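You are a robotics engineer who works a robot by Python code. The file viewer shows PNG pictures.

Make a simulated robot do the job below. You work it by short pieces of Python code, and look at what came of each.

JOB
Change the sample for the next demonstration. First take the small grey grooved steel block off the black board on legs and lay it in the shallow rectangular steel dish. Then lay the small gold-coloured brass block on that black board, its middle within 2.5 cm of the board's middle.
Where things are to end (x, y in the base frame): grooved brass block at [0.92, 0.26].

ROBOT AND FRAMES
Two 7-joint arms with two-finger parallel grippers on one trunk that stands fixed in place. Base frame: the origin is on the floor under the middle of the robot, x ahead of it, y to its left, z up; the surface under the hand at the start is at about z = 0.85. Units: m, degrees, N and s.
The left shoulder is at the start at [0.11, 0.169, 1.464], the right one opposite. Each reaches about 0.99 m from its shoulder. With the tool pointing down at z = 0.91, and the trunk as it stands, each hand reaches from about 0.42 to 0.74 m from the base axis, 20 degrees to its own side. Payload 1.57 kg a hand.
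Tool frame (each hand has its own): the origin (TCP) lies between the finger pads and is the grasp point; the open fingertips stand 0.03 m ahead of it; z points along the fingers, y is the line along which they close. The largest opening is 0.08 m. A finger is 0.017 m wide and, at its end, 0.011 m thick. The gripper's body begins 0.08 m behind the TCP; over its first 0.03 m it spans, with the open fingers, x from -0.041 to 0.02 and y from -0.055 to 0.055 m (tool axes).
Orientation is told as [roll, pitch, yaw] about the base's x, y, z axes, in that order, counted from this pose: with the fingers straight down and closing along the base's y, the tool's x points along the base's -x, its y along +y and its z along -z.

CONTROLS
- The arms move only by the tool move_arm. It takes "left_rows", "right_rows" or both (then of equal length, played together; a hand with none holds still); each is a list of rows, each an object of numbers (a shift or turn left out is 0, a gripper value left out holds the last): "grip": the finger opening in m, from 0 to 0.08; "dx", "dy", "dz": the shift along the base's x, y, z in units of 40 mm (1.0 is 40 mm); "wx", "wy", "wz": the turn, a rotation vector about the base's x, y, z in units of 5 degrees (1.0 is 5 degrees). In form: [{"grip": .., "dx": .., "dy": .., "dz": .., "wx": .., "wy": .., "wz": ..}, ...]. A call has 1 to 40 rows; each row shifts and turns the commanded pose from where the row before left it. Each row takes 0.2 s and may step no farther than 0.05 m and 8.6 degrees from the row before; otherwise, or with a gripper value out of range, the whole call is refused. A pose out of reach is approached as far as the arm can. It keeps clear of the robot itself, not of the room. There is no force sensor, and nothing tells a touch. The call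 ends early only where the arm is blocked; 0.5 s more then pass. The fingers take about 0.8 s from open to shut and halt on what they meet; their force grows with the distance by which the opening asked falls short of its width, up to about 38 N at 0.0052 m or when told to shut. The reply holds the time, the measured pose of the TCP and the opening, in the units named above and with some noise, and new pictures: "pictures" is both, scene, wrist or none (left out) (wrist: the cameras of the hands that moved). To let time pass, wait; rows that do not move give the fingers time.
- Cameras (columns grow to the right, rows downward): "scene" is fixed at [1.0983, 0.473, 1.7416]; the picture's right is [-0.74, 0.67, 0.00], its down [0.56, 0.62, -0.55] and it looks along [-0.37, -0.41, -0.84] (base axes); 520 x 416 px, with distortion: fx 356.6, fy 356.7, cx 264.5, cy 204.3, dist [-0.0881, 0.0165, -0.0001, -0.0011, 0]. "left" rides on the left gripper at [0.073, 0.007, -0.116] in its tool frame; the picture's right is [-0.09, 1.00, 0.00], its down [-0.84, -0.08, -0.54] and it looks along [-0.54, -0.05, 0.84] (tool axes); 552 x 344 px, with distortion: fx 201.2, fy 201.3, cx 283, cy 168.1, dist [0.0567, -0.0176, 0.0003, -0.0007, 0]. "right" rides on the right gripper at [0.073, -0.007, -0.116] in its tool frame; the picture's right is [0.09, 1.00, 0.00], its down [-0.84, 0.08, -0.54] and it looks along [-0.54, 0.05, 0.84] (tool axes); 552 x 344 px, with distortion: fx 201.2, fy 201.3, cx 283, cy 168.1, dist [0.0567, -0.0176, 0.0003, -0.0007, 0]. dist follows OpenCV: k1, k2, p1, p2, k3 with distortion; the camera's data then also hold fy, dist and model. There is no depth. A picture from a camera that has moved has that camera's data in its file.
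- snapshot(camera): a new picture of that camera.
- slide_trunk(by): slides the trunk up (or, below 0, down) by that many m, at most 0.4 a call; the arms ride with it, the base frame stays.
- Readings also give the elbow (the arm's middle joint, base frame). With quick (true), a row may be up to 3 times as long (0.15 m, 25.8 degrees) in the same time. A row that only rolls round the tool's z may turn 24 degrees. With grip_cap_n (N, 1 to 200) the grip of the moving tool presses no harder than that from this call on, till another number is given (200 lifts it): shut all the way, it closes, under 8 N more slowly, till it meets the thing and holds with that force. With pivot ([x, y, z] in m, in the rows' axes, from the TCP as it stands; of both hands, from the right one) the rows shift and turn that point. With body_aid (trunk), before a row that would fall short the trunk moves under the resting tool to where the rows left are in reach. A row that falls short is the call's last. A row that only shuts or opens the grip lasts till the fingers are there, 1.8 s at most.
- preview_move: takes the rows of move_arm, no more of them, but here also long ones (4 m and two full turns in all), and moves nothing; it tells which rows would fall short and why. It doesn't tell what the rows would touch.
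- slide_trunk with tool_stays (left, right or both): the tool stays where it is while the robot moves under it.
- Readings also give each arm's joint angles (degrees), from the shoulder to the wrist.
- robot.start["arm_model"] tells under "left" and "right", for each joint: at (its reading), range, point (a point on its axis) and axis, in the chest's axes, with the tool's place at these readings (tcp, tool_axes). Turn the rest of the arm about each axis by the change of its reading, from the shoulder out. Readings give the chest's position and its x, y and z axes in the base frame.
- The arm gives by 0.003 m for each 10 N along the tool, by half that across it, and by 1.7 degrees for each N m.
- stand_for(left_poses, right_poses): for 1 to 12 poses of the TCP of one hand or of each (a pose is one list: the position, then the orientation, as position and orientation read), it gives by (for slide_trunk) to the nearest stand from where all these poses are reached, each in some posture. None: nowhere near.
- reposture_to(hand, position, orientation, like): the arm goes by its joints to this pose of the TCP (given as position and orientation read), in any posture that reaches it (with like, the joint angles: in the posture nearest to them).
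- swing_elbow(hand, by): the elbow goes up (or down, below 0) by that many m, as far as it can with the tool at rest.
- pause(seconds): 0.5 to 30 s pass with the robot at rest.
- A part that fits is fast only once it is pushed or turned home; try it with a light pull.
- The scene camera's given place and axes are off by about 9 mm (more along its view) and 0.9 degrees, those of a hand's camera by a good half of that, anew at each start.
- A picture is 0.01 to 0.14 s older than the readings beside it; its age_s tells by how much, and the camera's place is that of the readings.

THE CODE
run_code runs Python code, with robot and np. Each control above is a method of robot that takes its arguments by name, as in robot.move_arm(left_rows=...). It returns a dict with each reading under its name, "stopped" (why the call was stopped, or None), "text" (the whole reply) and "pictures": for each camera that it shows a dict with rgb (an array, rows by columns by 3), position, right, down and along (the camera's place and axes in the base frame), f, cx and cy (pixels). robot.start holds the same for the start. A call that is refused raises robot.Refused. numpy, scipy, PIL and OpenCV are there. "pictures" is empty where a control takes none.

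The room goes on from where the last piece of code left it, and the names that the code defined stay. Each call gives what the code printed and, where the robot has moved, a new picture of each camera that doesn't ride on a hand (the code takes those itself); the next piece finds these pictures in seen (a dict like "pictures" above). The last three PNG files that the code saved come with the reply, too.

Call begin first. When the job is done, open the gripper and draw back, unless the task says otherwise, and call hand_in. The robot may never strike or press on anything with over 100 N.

Request:
begin()

```text
The code runs in /workdir/runs/start0.
time_s: 0.0
left_position: [0.6669, 0.2441, 1.2107]
left_orientation: [-0.1, 0.1, 0.0]
left_opening: 0.08
left_joint angles: [48.0, 36.7, -25.1, 4.3, 17.5, -39.7, 9.1]
left_elbow: [0.4739, 0.2701, 1.4276]
right_position: [0.6674, -0.2667, 1.1439]
right_orientation: [0.0, 0.1, 0.0]
right_opening: 0.08
right_joint angles: [53.9, 37.3, -28.7, 0.3, 18.7, -34.2, 5.8]
right_elbow: [0.4699, -0.2863, 1.4039]
trunk travel left (down, up): [-0.777, 0.113]
chest position: [0.0052, -0.0001, 1.3778]
chest axes: [[1.0, -0.0004, -0.0034], [0.0004, 1.0, 0.0001], [0.0034, -0.0001, 1.0]]
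at 0 s; pictures: scene
```

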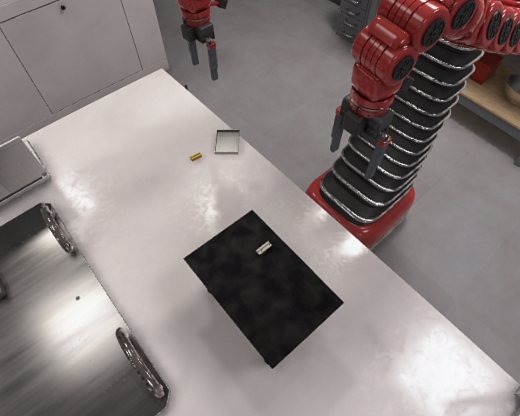

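```python
from PIL import Image
import cv2, json
print(robot.start.keys())
print({k:v for k,v in robot.start.items() if k not in('pictures','text')})
P={}
for c in ['scene','left','right']:
    r=robot.snapshot(camera=c)
    p=r['pictures'][c]; P[c]=p
    print(c,{k:v for k,v in p.items() if k!='rgb'})
    Image.fromarray(p['rgb']).resize((p['rgb'].shape[1]*2,p['rgb'].shape[0]*2),Image.LANCZOS).save(f'{c}.png')
```

```text
dict_keys(['stopped', 'text', 'time_s', 'left_position', 'left_orientation', 'left_opening', 'left_joint angles', 'left_elbow', 'right_position', 'right_orientation', 'right_opening', 'right_joint angles', 'right_elbow', 'trunk travel left (down, up)', 'chest position', 'chest axes', 'pictures', 'arm_model'])
{'stopped': None, 'time_s': 0.0, 'left_position': [0.6669, 0.2441, 1.2107], 'left_orientation': [-0.1, 0.1, 0.0], 'left_opening': 0.08, 'left_joint angles': [48.0, 36.7, -25.1, 4.3, 17.5, -39.7, 9.1], 'left_elbow': [0.4739, 0.2701, 1.4276], 'right_position': [0.6674, -0.2667, 1.1439], 'right_orientation': [0.0, 0.1, 0.0], 'right_opening': 0.08, 'right_joint angles': [53.9, 37.3, -28.7, 0.3, 18.7, -34.2, 5.8], 'right_elbow': [0.4699, -0.2863, 1.4039], 'trunk travel left (down, up)': [-0.777, 0.113], 'chest position': [0.0052, -0.0001, 1.3778], 'chest axes': [[1.0, -0.0004, -0.0034], [0.0004, 1.0, 0.0001], [0.0034, -0.0001, 1.0]], 'arm_model': {'left': {'at': [47.97, 36.67, -25.06, 4.3, 17.54, -39.68, 9.13], 'range': [[-141.0, 141.0], [-24.0, 37.0], [-36.0, 36.0], [-17.0, 37.0], [-164.0, 164.0], [-39.0, 39.0], [-172.0, 172.0]], 'point': [[0.105, 0.1694, 0.0859], [0.1655, 0.236, -0.0616], [0.2525, 0.2962, -0.0237], [0.4683, 0.2746, 0.0513], [0.5178, 0.2666, 0.0796], [0.6573, 0.2442, 0.0519], [0.6576, 0.2441, -0.0081]], 'axis': [[-0.0034, 0.0001, 1.0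], [2.2285, -2.0084, 0.0077], [-0.4646, -0.5083, 1.8777], [-0.0219, -3.8596, -1.0503], [-0.8603, 0.1384, -0.4906], [-0.4766, -2.9619, 0.0003], [-0.006, 0.0011, 1.0]], 'slides': [False, False, False, False, False, False, False], 'tcp': [0.6586, 0.244, -0.1631], 'tool_axes': [[-1.0, 0.0001, -0.006], [0.0001, 1.0, -0.0011], [0.006, -0.0011, -1.0]]}, 'right': {'at': [53.94, 37.27, -28.69, 0.3, 18.72, -34.19, 5.75], 'range': [[-141.0, 141.0], [-24.0, 37.0], [-36.0, 36.0], [-17.0, 37.0], [-164.0, 164.0], [-39.0, 39.0], [-172.0, 172.0]], 'point': [[0.105, -0.1693, 0.0859], [0.1587, -0.2424, -0.0601], [0.24, -0.3072, -0.0196], [0.4641, -0.2856, 0.0289], [0.5199, -0.28, 0.0417], [0.6587, -0.2661, -0.0145], [0.659, -0.2661, -0.0745]], 'axis': [[0.0034, -0.0001, -1.0], [-2.4252, -1.7658, -0.0082], [0.4436, -0.6006, -1.8554], [0.0943, -3.7978, 1.252], [0.97, 0.0975, 0.2227], [0.3, -2.985, 0.0005], [0.0053, 0.0004, -1.0]], 'slides': [False, False, False, False, False, False, False], 'tcp': [0.6598, -0.266, -0.2295], 'tool_axes': [[-1.0, 0.0003, -0.0053], [0.0003, 1.0, 0.0004], [0.0053, 0.0004, -1.0]]}}}
scene {'position': array([1.0983, 0.473 , 1.7416]), 'right': array([-0.744 ,  0.6681,  0.    ]), 'down': array([ 0.5589,  0.6224, -0.548 ]), 'along': array([-0.3661, -0.4077, -0.8365]), 'f': 356.6, 'cx': 264.5, 'cy': 204.3, 'fy': 356.7, 'dist': array([-0.0881,  0.0165, -0.0001, -0.0011,  0.    ]), 'model': 'radial', 'age_s': 0.066}
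left {'position': array([0.5938, 0.2511, 1.3237]), 'right': array([ 9.240e-02,  9.957e-01, -6.000e-04]), 'down': array([ 0.8371, -0.0774,  0.5416]), 'along': array([ 0.5392, -0.0505, -0.8407]), 'f': 201.2, 'cx': 283.0, 'cy': 168.1, 'fy': 201.3, 'dist': array([ 0.0567, -0.0176,  0.0003, -0.0007,  0.    ]), 'model': 'radial', 'age_s': 0.094}
right {'position': array([ 0.5958, -0.2711,  1.26  ]), 'right': array([-9.200e-02,  9.957e-01, -3.000e-04]), 'down': array([0.8376, 0.0776, 0.5407]), 'along': array([ 0.5385,  0.0494, -0.8412]), 'f': 201.2, 'cx': 283.0, 'cy': 168.1, 'fy': 201.3, 'dist': array([ 0.0567, -0.0176,  0.0003, -0.0007,  0.    ]), 'model': 'radial', 'age_s': 0.065}
at 0 s; pictures: scene.png, left.png, right.png
```

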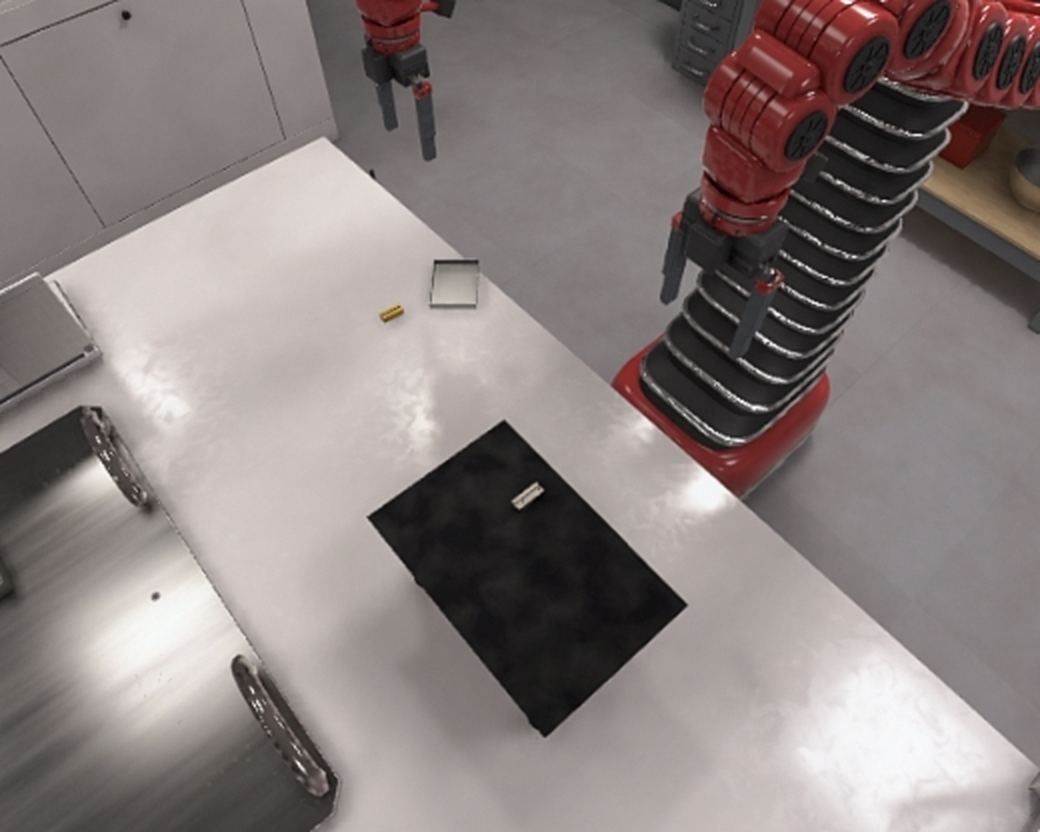

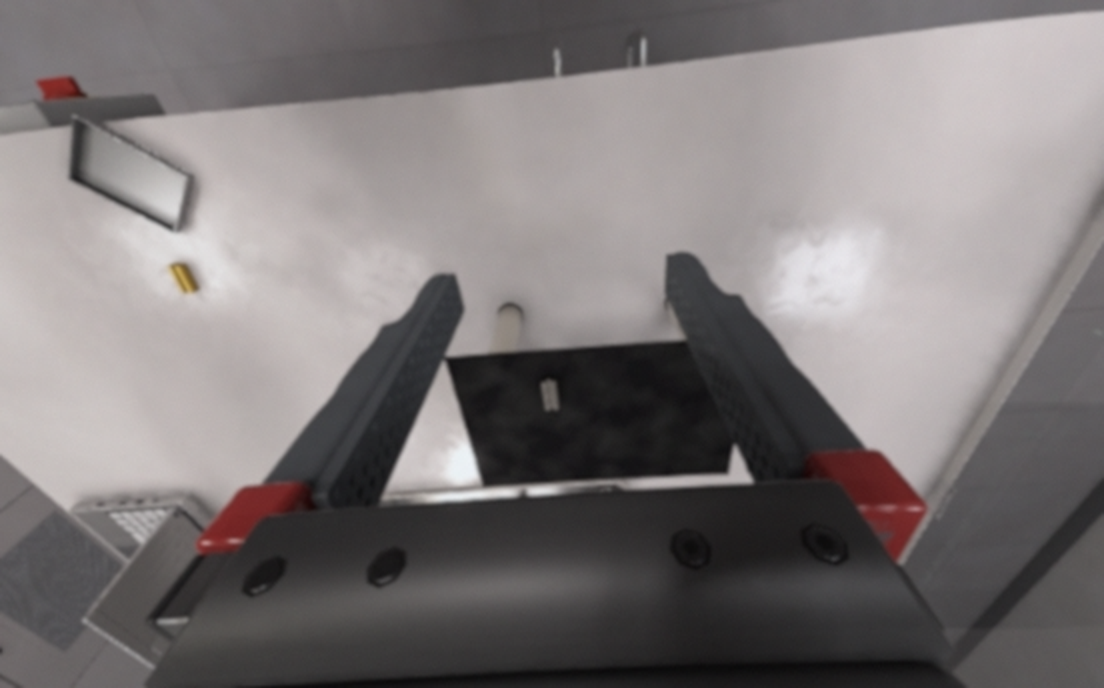

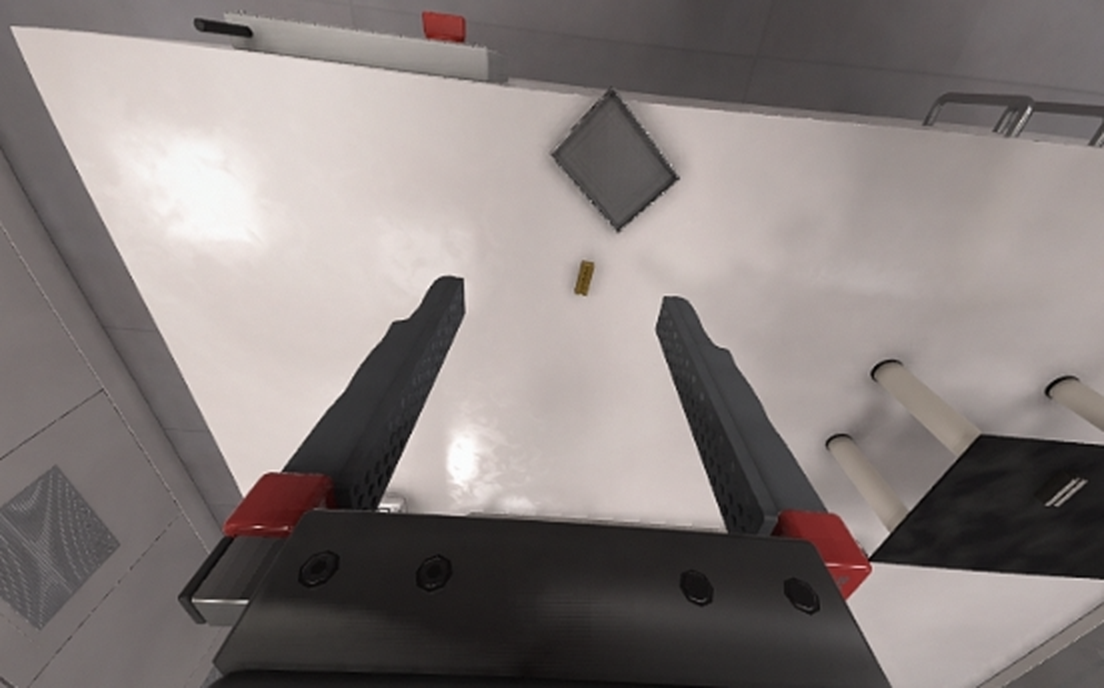

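```python
def ray(p,u,v):
    K=np.array([[p['f'],0,p['cx']],[0,p.get('fy',p['f']),p['cy']],[0,0,1]])
    n=cv2.undistortPoints(np.array([[[u,v]]],float),K,np.array(p['dist'],float))[0,0]
    d=n[0]*np.array(p['right'])+n[1]*np.array(p['down'])+np.array(p['along'])
    return np.array(p['position'],float),d/np.linalg.norm(d)
def onz(p,u,v,z):
    o,d=ray(p,u,v); return o+d*(z-o[2])/d[2]
def tri(obs):
    A=np.zeros((3,3));b=np.zeros(3);R=[]
    for p,u,v in obs:
        o,d=ray(p,u,v);M=np.eye(3)-np.outer(d,d);A+=M;b+=M@o;R.append((o,M))
    x=np.linalg.solve(A,b)
    return x,[round(float(np.linalg.norm(M@(x-o))),4) for o,M in R]
def proj(p,X):
    X=np.array(X,float)-p['position']
    c=np.array([X@p['right'],X@p['down'],X@p['along']])
    K=np.array([[p['f'],0,p['cx']],[0,p.get('fy',p['f']),p['cy']],[0,0,1]])
    return cv2.projectPoints(c[None],np.zeros(3),np.zeros(3),K,np.array(p['dist'],float))[0][0,0]
def h(p,u,v,s=2): return (p,(u+.5)/s-.5,(v+.5)/s-.5)
np.set_printoptions(precision=4,suppress=True)
S,L,R_=P['scene'],P['left'],P['right']
print('grey',tri([h(S,527,495),h(L,549,394),h(R_,1066,492)]))
print('brass',tri([h(S,391,313),h(L,184,278),h(R_,584,278)]))
print('board c1',tri([h(S,505,420),h(L,445,359),h(R_,981,434)]))
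print('board c2',tri([h(S,368,517),h(R_,868,561)]))
print('board c3',tri([h(S,687,605),h(L,689,340)]))
for a in [((479,260),(76,117),(612,88)),((432,260),(72,178),(552,154)),((430,306),(177,228),(618,231)),((478,307),(192,176),(679,178))]:
    print('dish',tri([h(S,*a[0]),h(L,*a[1]),h(R_,*a[2])]))
def crop(p,u,v,w,hh,s,name):
    im=Image.fromarray(p['rgb']).crop((int(u-w/2),int(v-hh/2),int(u+w/2),int(v+hh/2))).resize((w*s,hh*s),Image.BICUBIC);im.save(name)
    return int(u-w/2),int(v-hh/2)
crop(S,263,248,60,60,12,'a.png');crop(S,210,148,80,60,12,'b.png');crop(R_,300,100,120,120,8,'c.png')
```

```text
grey (array([0.8645, 0.2049, 1.0168]), [0.0038, 0.0069, 0.0088])
brass (array([ 0.7646, -0.2338,  0.8684]), [0.0065, 0.0085, 0.0069])
board c1 (array([0.8159, 0.1072, 1.0057]), [0.0063, 0.0051, 0.0085])
board c2 (array([1.0119, 0.1001, 1.0096]), [0.0035, 0.0035])
board c3 (array([0.8191, 0.3806, 0.9826]), [0.0286, 0.0286])
dish (array([ 0.5924, -0.2284,  0.8727]), [0.0109, 0.007, 0.0113])
dish (array([ 0.6472, -0.2765,  0.873 ]), [0.0087, 0.0099, 0.0079])
dish (array([ 0.7089, -0.2056,  0.8671]), [0.0066, 0.0089, 0.0102])
dish (array([ 0.6552, -0.1554,  0.8656]), [0.0093, 0.0064, 0.0118])
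at 0 s; pictures: a.png, b.png, c.png
```

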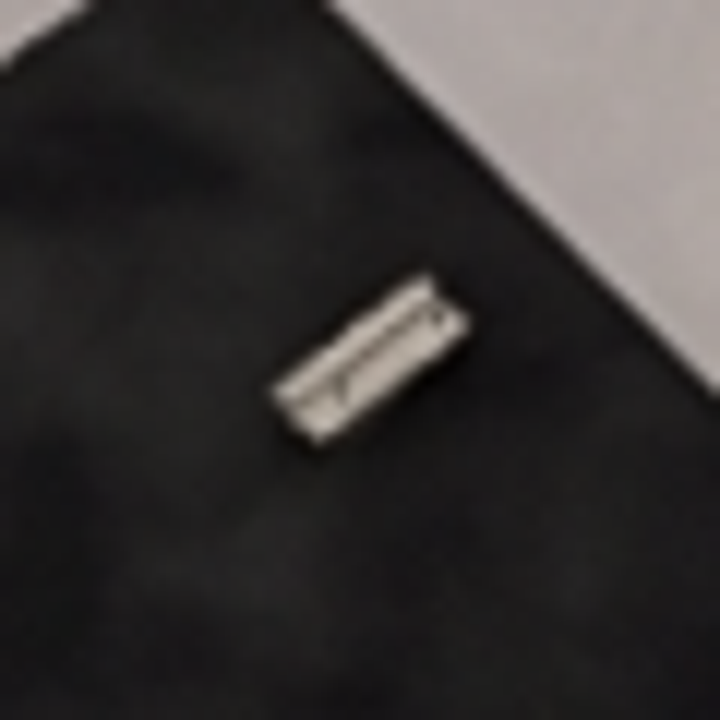

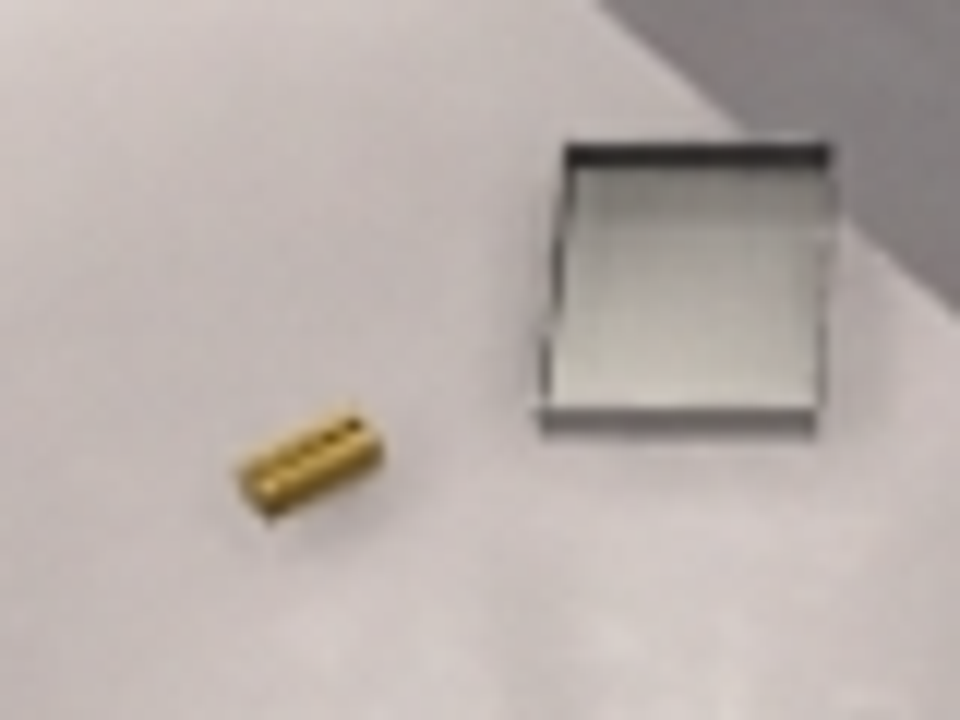

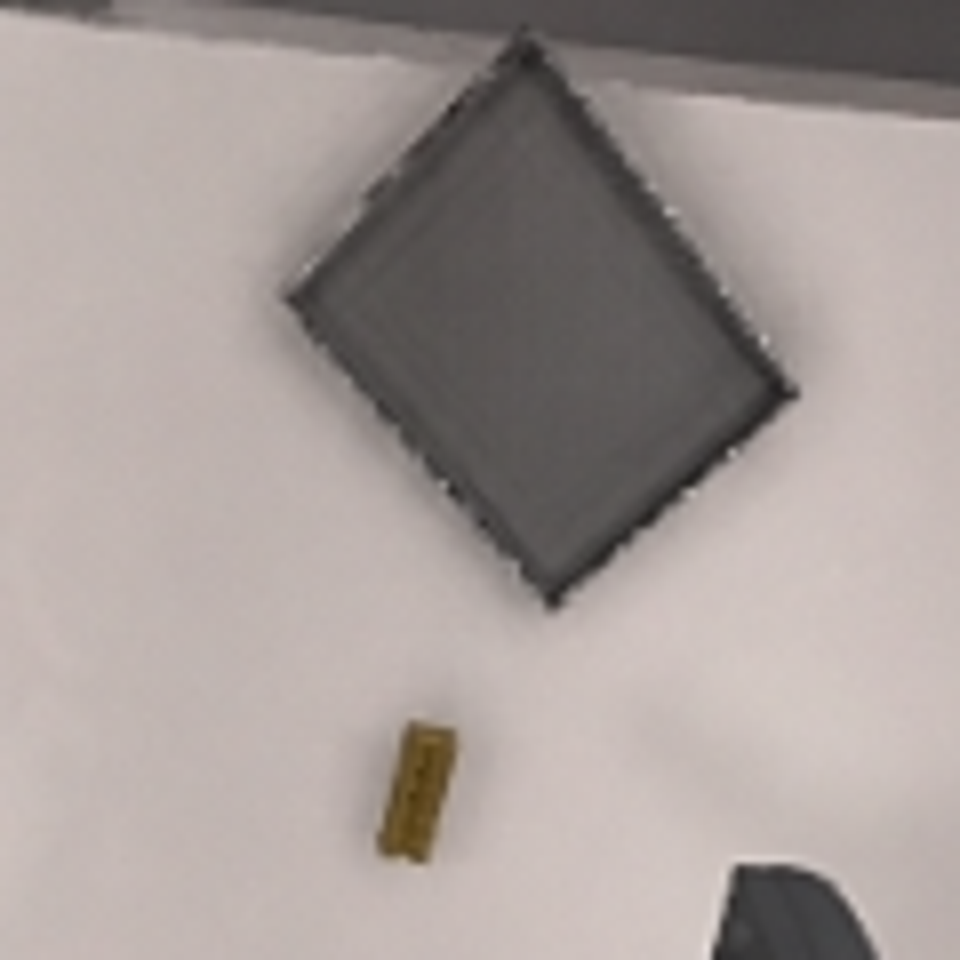

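```python
def sf(hand,poses):
    try:
        r=robot.stand_for(**{hand+'_poses':poses}); return r['text'].replace('\n',' | ')[:250]
    except robot.Refused as e: return 'ref '+str(e)
for hand in ['left','right']:
  for nm,pos in [('grey',[0.865,0.205,1.035]),('mid',[0.92,0.26,1.035]),('dish',[0.65,-0.215,0.885]),('brass',[0.765,-0.234,0.88])]:
    for pit in [0,-15,-30,-45]:
        print(hand,nm,pit,sf(hand,[pos+[0,pit,0]]))
```

```text
left grey 0 by: None
left grey -15 by: None
left grey -30 by: None
left grey -45 by: -0.2
left mid 0 by: None
left mid -15 by: None
left mid -30 by: None
left mid -45 by: None
left dish 0 by: None
left dish -15 by: -0.1
left dish -30 by: -0.2
left dish -45 by: -0.2
left brass 0 by: None
left brass -15 by: None
left brass -30 by: None
left brass -45 by: None
right grey 0 by: None
right grey -15 by: None
right grey -30 by: None
right grey -45 by: None
right mid 0 by: None
right mid -15 by: None
right mid -30 by: None
right mid -45 by: None
right dish 0 by: -0.1
right dish -15 by: 0.0
right dish -30 by: 0.0
right dish -45 by: 0.0
right brass 0 by: None
right brass -15 by: -0.3
right brass -30 by: -0.2
right brass -45 by: -0.1
at 0 s; pictures: scene
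```

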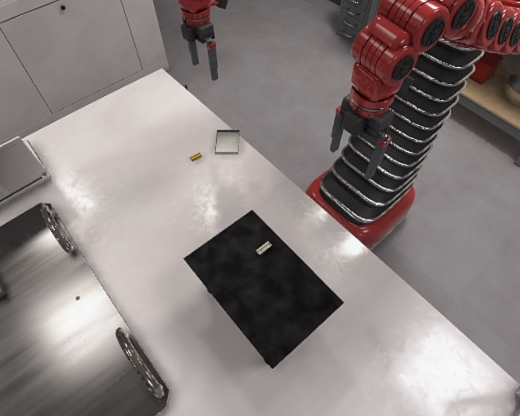

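```python
import time
from scipy.spatial.transform import Rotation as Rot
t=time.time()
for hand,nm,pos in [('left','grey',[0.865,0.205,1.02]),('left','mid',[0.92,0.26,1.02]),('right','grey',[0.865,0.205,1.02]),('right','mid',[0.92,0.26,1.02]),('left','brass',[0.765,-0.234,0.87]),('left','dish',[0.65,-0.215,0.875])]:
    for yaw in ([0] if nm in('grey','mid') and hand=='left' else [30] if hand=='right' else [0,-15,-30]):
        print(hand,nm,yaw,[(pit,sf(hand,[pos+[0,pit,yaw]])) for pit in [-35,-40,-45,-50,-55,-60,-70,-80]])
print(time.time()-t)
```

```text
left grey 0 [(-35, 'by: -0.2'), (-40, 'by: -0.2'), (-45, 'by: -0.2'), (-50, 'by: -0.2'), (-55, 'by: -0.1'), (-60, 'by: -0.1'), (-70, 'by: -0.1'), (-80, 'by: -0.2')]
left mid 0 [(-35, 'by: None'), (-40, 'by: None'), (-45, 'by: None'), (-50, 'by: None'), (-55, 'by: -0.2'), (-60, 'by: -0.3'), (-70, 'by: -0.3'), (-80, 'by: -0.3')]
right grey 30 [(-35, 'by: None'), (-40, 'by: None'), (-45, 'by: None'), (-50, 'by: None'), (-55, 'by: None'), (-60, 'by: None'), (-70, 'by: -0.3'), (-80, 'by: -0.4')]
right mid 30 [(-35, 'by: None'), (-40, 'by: None'), (-45, 'by: None'), (-50, 'by: None'), (-55, 'by: None'), (-60, 'by: None'), (-70, 'by: None'), (-80, 'by: None')]
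left brass 0 [(-35, 'by: None'), (-40, 'by: None'), (-45, 'by: None'), (-50, 'by: None'), (-55, 'by: None'), (-60, 'by: -0.2'), (-70, 'by: -0.2'), (-80, 'by: -0.3')]
left brass -15 [(-35, 'by: None'), (-40, 'by: None'), (-45, 'by: None'), (-50, 'by: None'), (-55, 'by: -0.1'), (-60, 'by: -0.3'), (-70, 'by: -0.3'), (-80, 'by: -0.3')]
left brass -30 [(-35, 'by: None'), (-40, 'by: -0.3'), (-45, 'by: -0.3'), (-50, 'by: -0.3'), (-55, 'by: -0.3'), (-60, 'by: -0.3'), (-70, 'by: -0.3'), (-80, 'by: -0.3')]
left dish 0 [(-35, 'by: -0.2'), (-40, 'by: -0.2'), (-45, 'by: -0.2'), (-50, 'by: -0.2'), (-55, 'by: -0.2'), (-60, 'by: -0.2'), (-70, 'by: -0.2'), (-80, 'by: -0.2')]
left dish -15 [(-35, 'by: -0.2'), (-40, 'by: -0.2'), (-45, 'by: -0.1'), (-50, 'by: -0.1'), (-55, 'by: -0.1'), (-60, 'by: -0.2'), (-70, 'by: -0.2'), (-80, 'by: -0.2')]
left dish -30 [(-35, 'by: -0.2'), (-40, 'by: -0.1'), (-45, 'by: -0.1'), (-50, 'by: -0.1'), (-55, 'by: -0.1'), (-60, 'by: -0.1'), (-70, 'by: -0.1'), (-80, 'by: -0.2')]
11.114952802658081
at 0 s; pictures: scene
```

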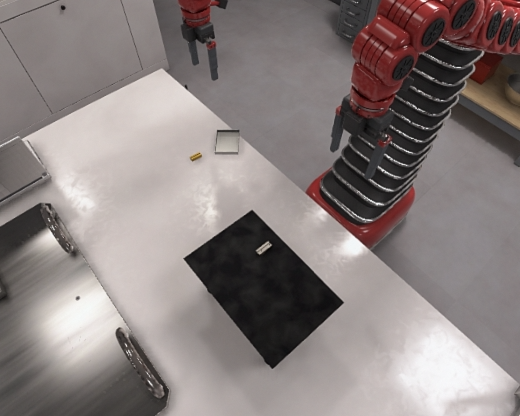

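```python
AM=robot.start['arm_model']
from scipy.optimize import least_squares
def fk(hand,q,chest):
    m=AM[hand];Rm=np.eye(3);t=np.zeros(3);pts=[]
    for i in range(7):
        a=np.array(m['axis'][i]);p=np.array(m['point'][i])
        pts.append(Rm@p+t+chest)
        Ri=Rot.from_rotvec(a*np.radians(q[i]-m['at'][i])).as_matrix()
        t=Rm@(p-Ri@p)+t;Rm=Rm@Ri
    return Rm@np.array(m['tcp'])+t+chest, Rm@np.array(m['tool_axes']).T, np.array(pts)
R0=np.diag([-1.,1,-1])
def ori2R(o): return Rot.from_euler('xyz',o,degrees=True).as_matrix()@R0
def R2ori(Rm): return Rot.from_matrix(Rm@R0.T).as_euler('xyz',degrees=True)
# block axes
def cp(x0,y0,s,u,v): return (x0+(u+.5)/s-.5,y0+(v+.5)/s-.5)
for nm,pts in [('grey',[(270,392),(430,272),(472,322),(320,445)])]:
    W=[onz(S,*cp(233,218,12,*q),1.012) for q in pts];print(nm,np.array(W))
    d=W[0]-W[1];print(np.linalg.norm(d),np.degrees(np.arctan2(d[1],d[0])))
W=[onz(R_,*cp(240,40,8,*q),0.862) for q in [(410,720),(458,728),(428,864),(378,854)]];print(np.array(W))
d=W[2]+W[3]-W[0]-W[1];print(np.linalg.norm(d)/2,np.degrees(np.arctan2(d[1],d[0])))
W=[onz(R_,*cp(240,40,8,*q),0.865) for q in [(525,35),(285,297),(553,605),(797,392)]];print(np.array(W),np.mean(W,0))
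for z in [1.0,1.01]:
    W=[onz(S,*h(S,*q)[1:],z) for q in [(505,420),(368,517),(545,736),(687,605)]];print(np.array(W),np.mean(W,0))
def tcp_for(tip,pit,yaw,l=0.024):
    Rm=ori2R([0,pit,yaw]);return list(np.round(np.array(tip)-Rm[:,2]*l,4))
for nm,tip,yaws in [('grey',[0.865,0.205,1.012],[-5]),('mid',[0.915,0.26,1.012],[0,8]),('brass',[0.76,-0.234,0.858],[-8,-15,-22,-30])]:
    for yaw in yaws:
        print(nm,yaw,[(pit,sf('left',[[float(x) for x in tcp_for(tip,pit,yaw)]+[0,pit,yaw]])) for pit in [-25,-30,-35,-40,-45,-50,-55]])
```

```text
grey [[0.8777 0.1954 1.012 ]
 [0.8382 0.1967 1.012 ]
 [0.8394 0.2099 1.012 ]
 [0.8779 0.2098 1.012 ]]
0.03948759746946803 -1.9385580109038019
[[ 0.7538 -0.2403  0.862 ]
 [ 0.7548 -0.2275  0.862 ]
 [ 0.7949 -0.2306  0.862 ]
 [ 0.7932 -0.2446  0.862 ]]
0.03993598787743916 -5.345683972829944
[[ 0.6029 -0.2338  0.865 ]
 [ 0.6561 -0.2797  0.865 ]
 [ 0.7194 -0.2085  0.865 ]
 [ 0.6655 -0.1607  0.865 ]] [ 0.661  -0.2207  0.865 ]
[[0.8069 0.1033 1.    ]
 [1.0083 0.098  1.    ]
 [1.0156 0.4037 1.    ]
 [0.8154 0.4089 1.    ]] [0.9116 0.2535 1.    ]
[[0.8108 0.1083 1.01  ]
 [1.0095 0.1031 1.01  ]
 [1.0167 0.4046 1.01  ]
 [0.8192 0.4098 1.01  ]] [0.9141 0.2564 1.01  ]
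grey -5 [(-25, 'by: None'), (-30, 'by: -0.1'), (-35, 'by: -0.2'), (-40, 'by: -0.2'), (-45, 'by: -0.1'), (-50, 'by: -0.1'), (-55, 'by: -0.1')]
mid 0 [(-25, 'by: None'), (-30, 'by: None'), (-35, 'by: None'), (-40, 'by: None'), (-45, 'by: -0.2'), (-50, 'by: -0.3'), (-55, 'by: -0.3')]
mid 8 [(-25, 'by: None'), (-30, 'by: None'), (-35, 'by: None'), (-40, 'by: None'), (-45, 'by: -0.2'), (-50, 'by: -0.3'), (-55, 'by: -0.3')]
brass -8 [(-25, 'by: None'), (-30, 'by: None'), (-35, 'by: None'), (-40, 'by: None'), (-45, 'by: None'), (-50, 'by: -0.3'), (-55, 'by: -0.3')]
brass -15 [(-25, 'by: None'), (-30, 'by: None'), (-35, 'by: None'), (-40, 'by: None'), (-45, 'by: -0.3'), (-50, 'by: -0.3'), (-55, 'by: -0.3')]
brass -22 [(-25, 'by: None'), (-30, 'by: None'), (-35, 'by: None'), (-40, 'by: -0.3'), (-45, 'by: -0.3'), (-50, 'by: -0.3'), (-55, 'by: -0.3')]
brass -30 [(-25, 'by: None'), (-30, 'by: None'), (-35, 'by: -0.3'), (-40, 'by: -0.3'), (-45, 'by: -0.3'), (-50, 'by: -0.3'), (-55, 'by: -0.3')]
at 0 s; pictures: scene
```

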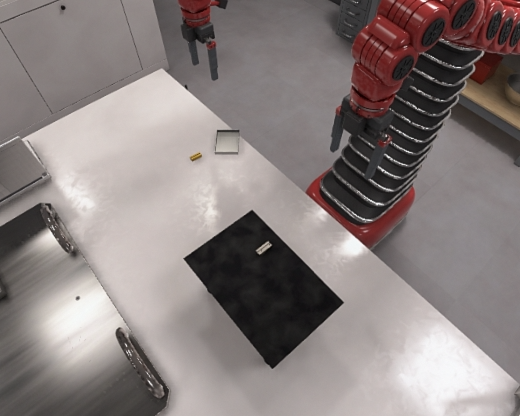

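```python
st=robot.start
def upd(r):
    global st
    st=r;return r
def cur(hand): return np.array(st[hand+'_position']),ori2R(st[hand+'_orientation'])
def mkrows(p0,Ra,pos,Rb,step=0.03,ang=6,grip=None,nmin=1):
    d=np.array(pos)-p0;w=Rot.from_matrix(Rb@Ra.T).as_rotvec(degrees=True)
    n=int(max(nmin,np.ceil(np.linalg.norm(d)/step),np.ceil(np.linalg.norm(w)/ang)))
    row=dict(dx=d[0]/n/.04,dy=d[1]/n/.04,dz=d[2]/n/.04,wx=w[0]/n/5,wy=w[1]/n/5,wz=w[2]/n/5)
    row={k:float(v) for k,v in row.items()}
    if grip is not None: row['grip']=grip
    return [dict(row) for _ in range(n)]
def path(hand,wps,**k):
    p0,Ra=cur(hand);rows=[]
    for pos,o in wps:
        Rb=ori2R(o);rows+=mkrows(p0,Ra,pos,Rb,**k);p0=np.array(pos,float);Ra=Rb
    return rows
def prev(hand,wps,**k):
    r=robot.preview_move(**{hand+'_rows':path(hand,wps,**k)});print(r['text']);return r
def show(r,hand):
    print('stopped',r['stopped'],'t',r['time_s'],r[hand+'_position'],r[hand+'_orientation'],r[hand+'_opening'],r[hand+'_joint angles'],'elbow',r[hand+'_elbow'],'chest',r['chest position'])
def go(hand,wps,extra={},**k):
    r=upd(robot.move_arm(**{hand+'_rows':path(hand,wps,**k)},**extra));show(r,hand);return r
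def snap(c,name=None,s=2):
    p=robot.snapshot(camera=c)['pictures'][c]
    if name: Image.fromarray(p['rgb']).resize((p['rgb'].shape[1]*s,p['rgb'].shape[0]*s),Image.LANCZOS).save(name)
    return p
prev('left',[([0.74,0.22,1.33],[0,-35,0])])
prev('right',[([0.62,-0.52,1.38],[0,-50,-20])])
```

```text
every row is in reach
right hand would fall short: row 4, 5, 6, 7, 8, 9, 10, 11, 12 (row 4: joint 3, 6 at its end (1 is at the shoulder); short by 0.013 m and 2.0 degrees; another posture of the arm reaches the last pose; with body_aid the robot looks for a place from which the rows are in reach)
at 0 s; pictures: scene
```

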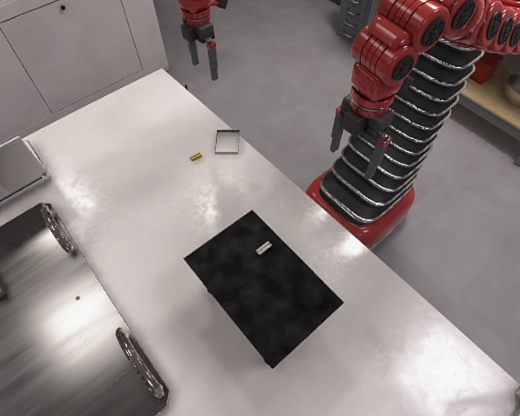

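```python
prev('right',[([0.72,-0.50,1.36],[0,-45,-25])])
prev('right',[([0.76,-0.30,1.2],[0,-35,-5]),([0.72,-0.52,1.36],[0,-50,-28])])
prev('right',[([0.76,-0.30,1.2],[0,-35,-5]),([0.75,-0.42,1.36],[0,-45,-20]),([0.62,-0.64,1.38],[0,-50,-40])])
```

```text
every row is in reach
every row is in reach
every row is in reach
at 0 s; pictures: scene
```

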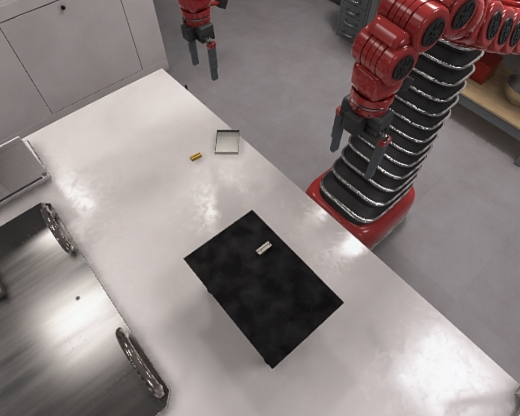

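```python
go('right',[([0.72,-0.50,1.36],[0,-45,-25])])
go('left',[([0.74,0.22,1.33],[0,-35,0])])
L1=snap('left','left.png');R1=snap('right','right.png')
```

```text
stopped None t 2.8 [0.7204, -0.5001, 1.3581] [0.1, -45.0, -25.1] 0.08 [64.5, 34.2, -22.2, 11.4, 3.5, -33.2, 9.9] elbow [0.4059, -0.3924, 1.4148] chest [0.0035, -0.0018, 1.3587]
stopped None t 5.7 [0.7365, 0.2197, 1.3316] [0.1, -35.3, -0.1] 0.08 [55.2, 36.3, -29.5, 11.6, 12.5, -36.6, 15.6] elbow [0.4426, 0.2733, 1.421] chest [0.0029, -0.0007, 1.3487]
at 6 s; pictures: scene, left.png, right.png
```

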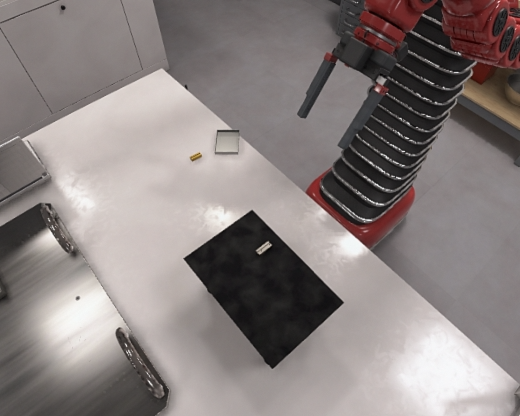

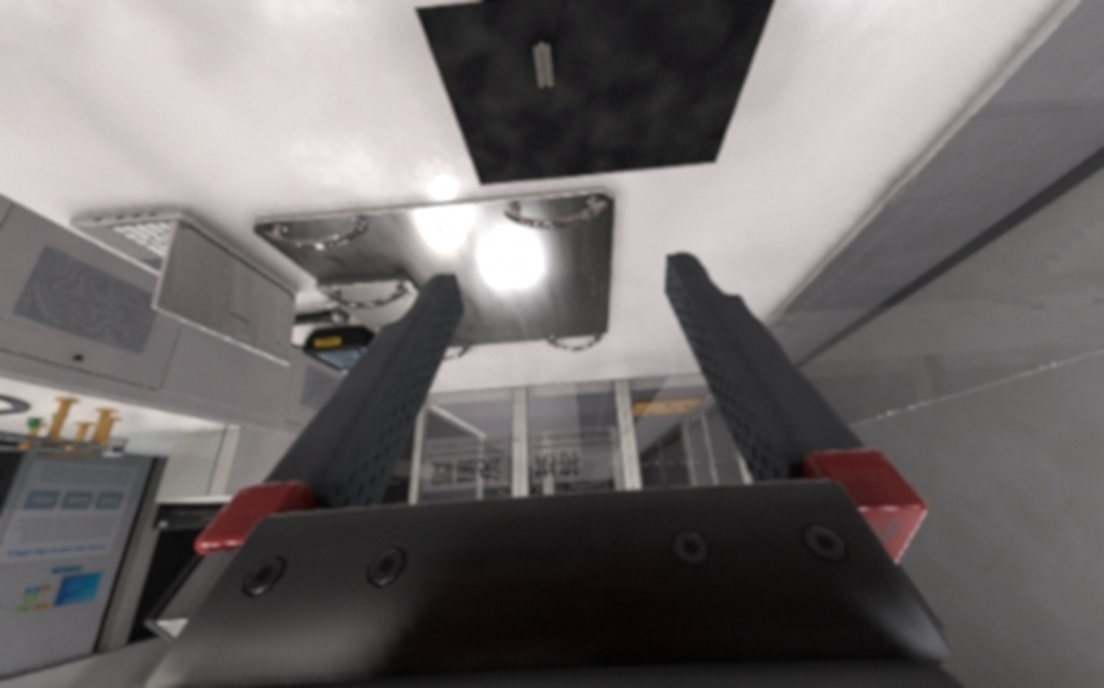

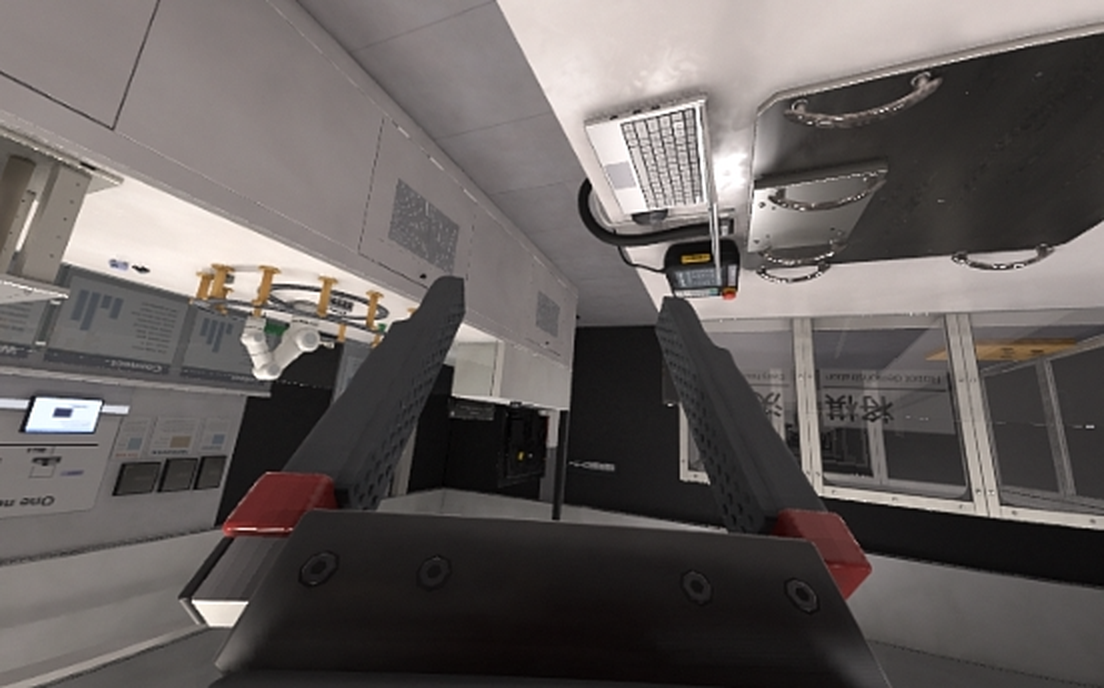

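```python
r=upd(robot.slide_trunk(by=-0.16));show(r,'left');show(r,'right')
L2=snap('left','left.png')
prev('left',[([0.80,0.205,1.12],[0,-35,0]),([0.845,0.205,1.035],[0,-35,-2])])
prev('left',[([0.80,0.205,1.12],[0,-40,0]),([0.845,0.205,1.035],[0,-40,-2])])
```

```text
stopped None t 8.1 [0.7355, 0.22, 1.171] [-0.1, -35.2, 0.1] 0.08 [55.2, 36.2, -29.4, 11.6, 12.4, -36.6, 15.6] elbow [0.4376, 0.2715, 1.2612] chest [0.003, -0.0016, 1.1897]
stopped None t 8.1 [0.7199, -0.4992, 1.1989] [0.1, -45.0, -25.1] 0.08 [63.8, 35.0, -21.3, 10.9, 5.3, -33.1, 10.1] elbow [0.4075, -0.3958, 1.2531] chest [0.003, -0.0016, 1.1897]
every row is in reach
every row is in reach
at 8 s; pictures: scene, left.png
```

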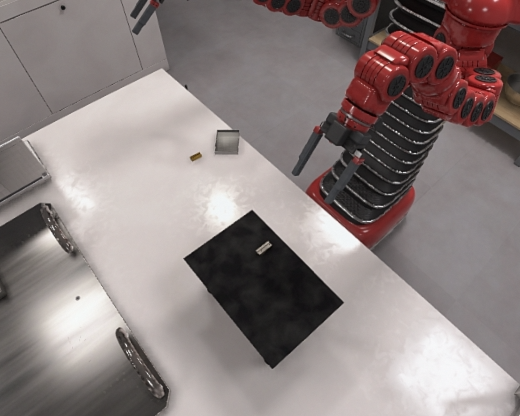

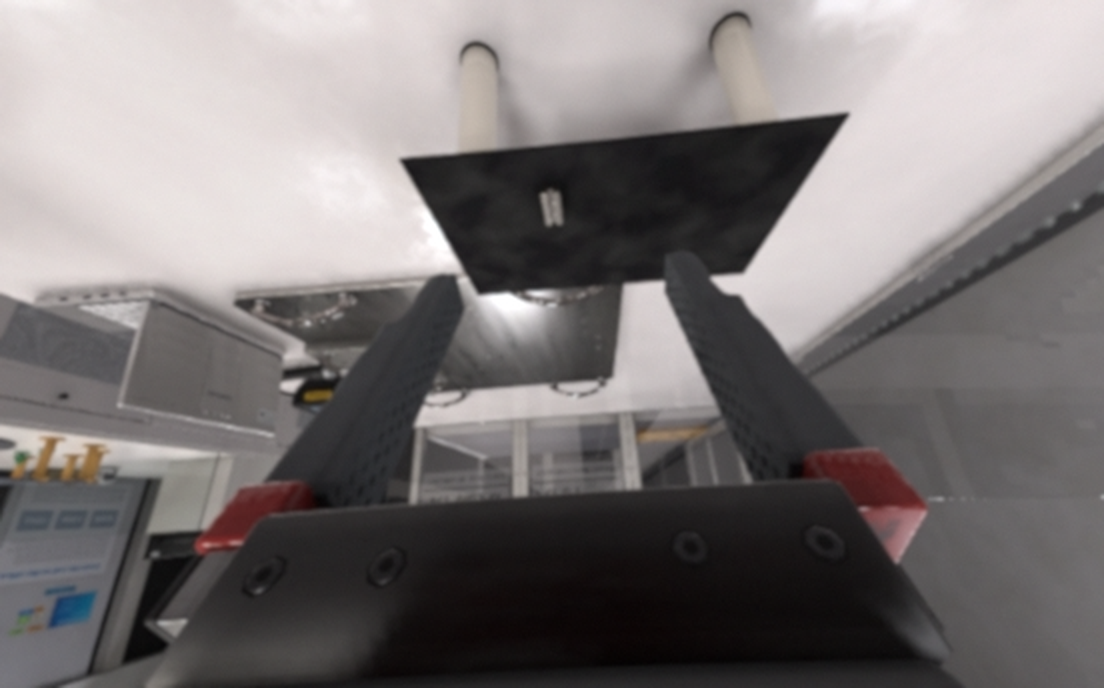

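```python
V=[L,L1,L2]
for pos,o in [([0.78,0.33,1.12],[0,-35,0]),([0.78,0.11,1.12],[0,-35,0]),([0.80,0.205,1.09],[0,-35,-2])]:
    go('left',[(pos,o)]);robot.pause(seconds=0.5)
    V.append(snap('left',f'v{len(V)}.png'))
```

```text
stopped None t 9.8 [0.78, 0.3306, 1.123] [-0.1, -35.2, 0.1] 0.08 [46.8, 35.3, -18.2, 8.1, 14.6, -33.0, -1.6] elbow [0.4621, 0.3243, 1.2328] chest [0.0034, -0.0011, 1.1712]
stopped None t 12.6 [0.7803, 0.1075, 1.1182] [0.1, -34.9, 0.0] 0.08 [31.7, 36.1, -24.0, 8.6, 2.8, -34.4, 20.4] elbow [0.4765, 0.1766, 1.2291] chest [0.0033, 0.0, 1.1613]
stopped None t 14.5 [0.8021, 0.2078, 1.0906] [-0.1, -34.9, -1.9] 0.08 [36.5, 34.0, -20.6, 8.9, 5.4, -33.2, 7.2] elbow [0.487, 0.2435, 1.2018] chest [0.0033, 0.0001, 1.1613]
at 15 s; pictures: scene, v3.png, v4.png, v5.png
```

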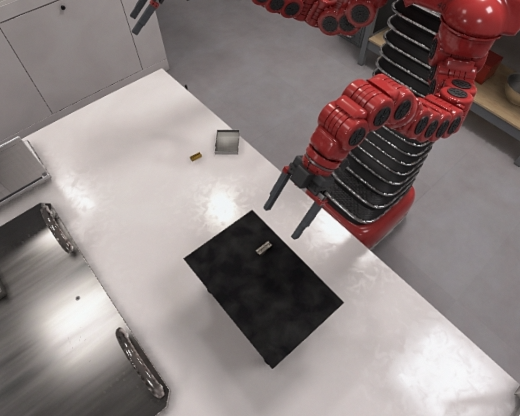

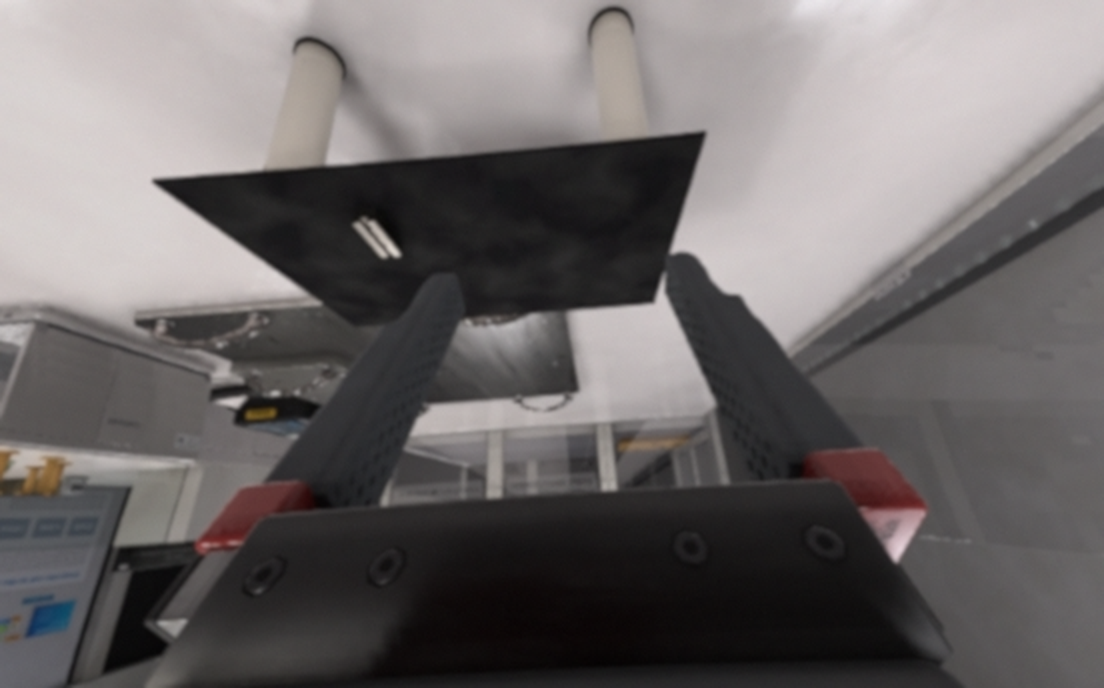

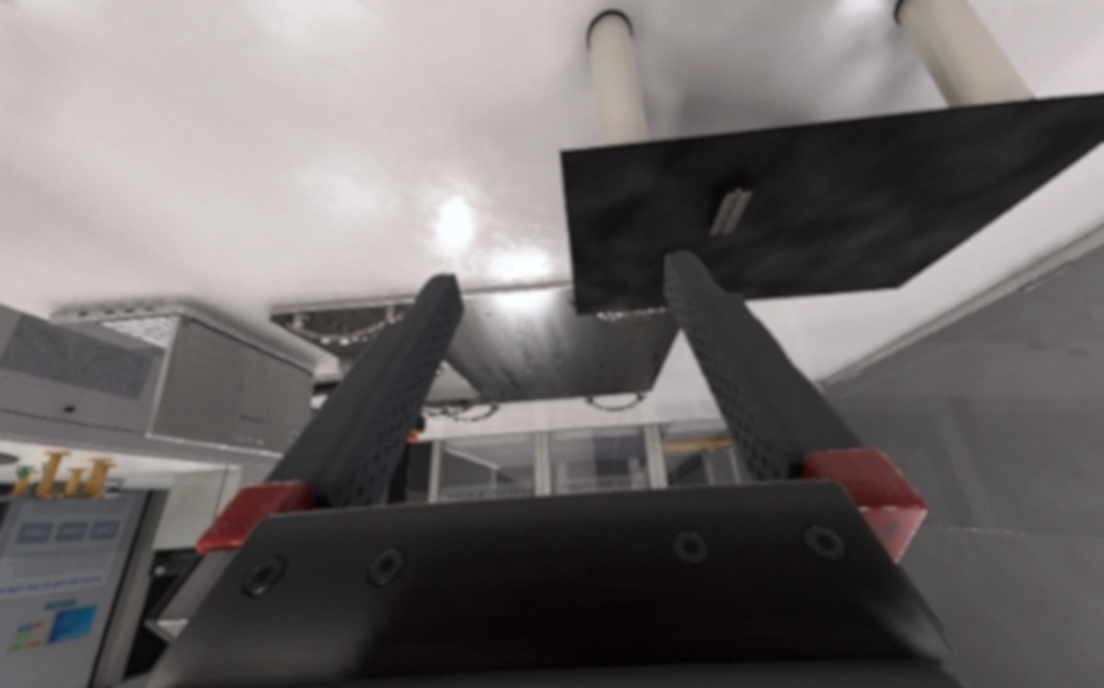

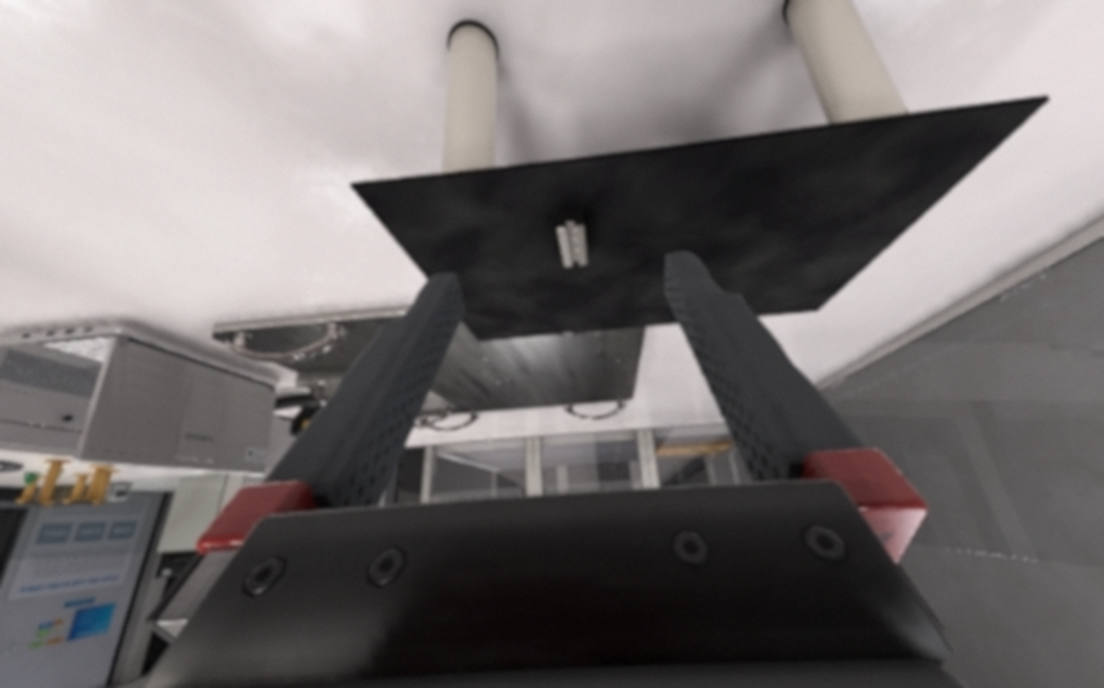

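```python
def corr(p,x):
    q=dict(p);Rc=np.array([p['right'],p['down'],p['along']]).T
    U,_,Vt=np.linalg.svd(Rc);Rc=U@Vt
    q['position']=np.array(p['position'])+Rc@x[:3]
    Rn=Rc@Rot.from_rotvec(x[3:]).as_matrix()
    q['right'],q['down'],q['along']=Rn.T
    return q
def projN(p,X):
    X=np.atleast_2d(X)-p['position']
    a=X@p['along'];x=X@p['right']/a;y=X@p['down']/a
    k1,k2,p1,p2,k3=p['dist'];r2=x*x+y*y;g=1+k1*r2+k2*r2*r2
    xd=x*g+2*p1*x*y+p2*(r2+2*x*x);yd=y*g+p1*(r2+2*y*y)+2*p2*x*y
    return np.c_[p['f']*xd+p['cx'],p['fy']*yd+p['cy']]
OBS=[]
def add(cam,p,name,u,v,s=2,w=1): OBS.append((cam,p,name,(u+.5)/s-.5,(v+.5)/s-.5,w))
for p,cam,d in [(S,'S',dict(c1=(505,420),c2=(368,517),c4=(545,736),c3=(687,605),g=(527,495),b=(391,311),d1=(479,260),d2=(433,260),d3=(430,304),d4=(478,304))),
 (V[0],'L',dict(c1=(445,359),g=(549,395),b=(183,279),d1=(76,117),d2=(70,178),d3=(177,230),d4=(192,176))),
 (V[1],'L',dict(c1=(416,9),c2=(481,184),c4=(717,162),g=(543,65))),
 (V[2],'L',dict(c1=(400,159),c2=(479,293),c4=(745,272),c3=(849,113),g=(552,208))),
 (V[3],'L',dict(c1=(152,180),c2=(356,326),c4=(654,302),c3=(706,131),g=(378,239))),
 (V[4],'L',dict(c1=(561,151),c2=(577,314),c4=(899,287),g=(730,213))),
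 (V[5],'L',dict(c1=(351,184),c2=(479,340),c4=(817,309),c3=(1049,96),g=(572,246))),
 (R_,'R',dict(c1=(981,434),c2=(868,561),g=(1066,492),b=(584,278),d1=(611,88),d2=(551,154),d3=(618,231),d4=(679,178)))]:
    for n,(u,v) in d.items(): add(cam,p,n,u,v)
def ba(verbose=True):
    names=sorted({o[2] for o in OBS})
    X0=[tri([(o[1],o[3],o[4]) for o in OBS if o[2]==n])[0] for n in names]
    def f(x):
        C=dict(L=x[:6],R=x[6:12],S=x[12:18]);X=dict(zip(names,x[18:].reshape(-1,3)))
        r=[]
        for cam,p,n,u,v,w in OBS: r+=list((projN(corr(p,C[cam]),X[n])[0]-[u,v])*w/0.6)
        r+=list(x[:6]/([.003]*3+[.006]*3))+list(x[6:12]/([.003]*3+[.006]*3))+list(x[12:18]/([.006]*3+[.01]*3))
        zs=[X[c][2] for c in('c1','c2','c3','c4')];r+=list((zs-np.mean(zs))/.002)
        zs=[X[c][2] for c in('d1','d2','d3','d4')];r+=list((zs-np.mean(zs))/.001)
        return np.array(r)
    s=least_squares(f,np.r_[np.zeros(18),np.ravel(X0)],loss='soft_l1',x_scale=0.001)
    x=s.x;C=dict(L=x[:6],R=x[6:12],S=x[12:18]);X=dict(zip(names,x[18:].reshape(-1,3)))
    sd=np.sqrt(np.diag(np.linalg.inv(s.jac.T@s.jac)))
    if verbose:
        print(C);
        for i,n in enumerate(names): print(n,X[n],sd[18+3*i:21+3*i])
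        rr=f(x)[:2*len(OBS)].reshape(-1,2)*.6;print('rms',np.sqrt((rr**2).mean()),'big',[(o[0],o[2],np.round(e,1)) for o,e in zip(OBS,rr) if np.abs(e).max()>1.2])
    return C,X
C,X=ba()
print(np.mean([X[c] for c in('c1','c2','c3','c4')],0))
crop(V[5],286,122,60,50,14,'a.png');crop(V[3],189,119,60,50,14,'b.png');crop(V[4],365,106,60,50,14,'c.png')
```

```text
{'L': array([ 0.0011,  0.0041,  0.0015,  0.0003, -0.001 ,  0.0039]), 'R': array([ 0.0006, -0.0031, -0.0049,  0.0109, -0.0001, -0.0032]), 'S': array([-0.0014,  0.0012,  0.0109, -0.0109, -0.0035, -0.013 ])}
b [ 0.7685 -0.2361  0.8559] [0.0031 0.0031 0.0044]
c1 [0.8187 0.1101 1.0007] [0.0024 0.0027 0.0028]
c2 [1.0158 0.1081 1.0009] [0.0026 0.0028 0.003 ]
c3 [0.8216 0.4091 1.0008] [0.0028 0.0028 0.0029]
c4 [1.0186 0.4071 1.0014] [0.0029 0.003  0.003 ]
d1 [ 0.5933 -0.2336  0.8562] [0.0032 0.003  0.0043]
d2 [ 0.648  -0.2816  0.8565] [0.0031 0.0034 0.0044]
d3 [ 0.7123 -0.2075  0.8559] [0.0031 0.0029 0.0042]
d4 [ 0.6572 -0.1571  0.8556] [0.0031 0.003  0.0043]
g [0.867  0.2088 1.0138] [0.0025 0.0027 0.0028]
rms 0.3718561623407131 big [('L', 'c3', array([ 0.1, -1.3]))]
[0.9187 0.2586 1.001 ]
at 15 s; pictures: a.png, b.png, c.png
```

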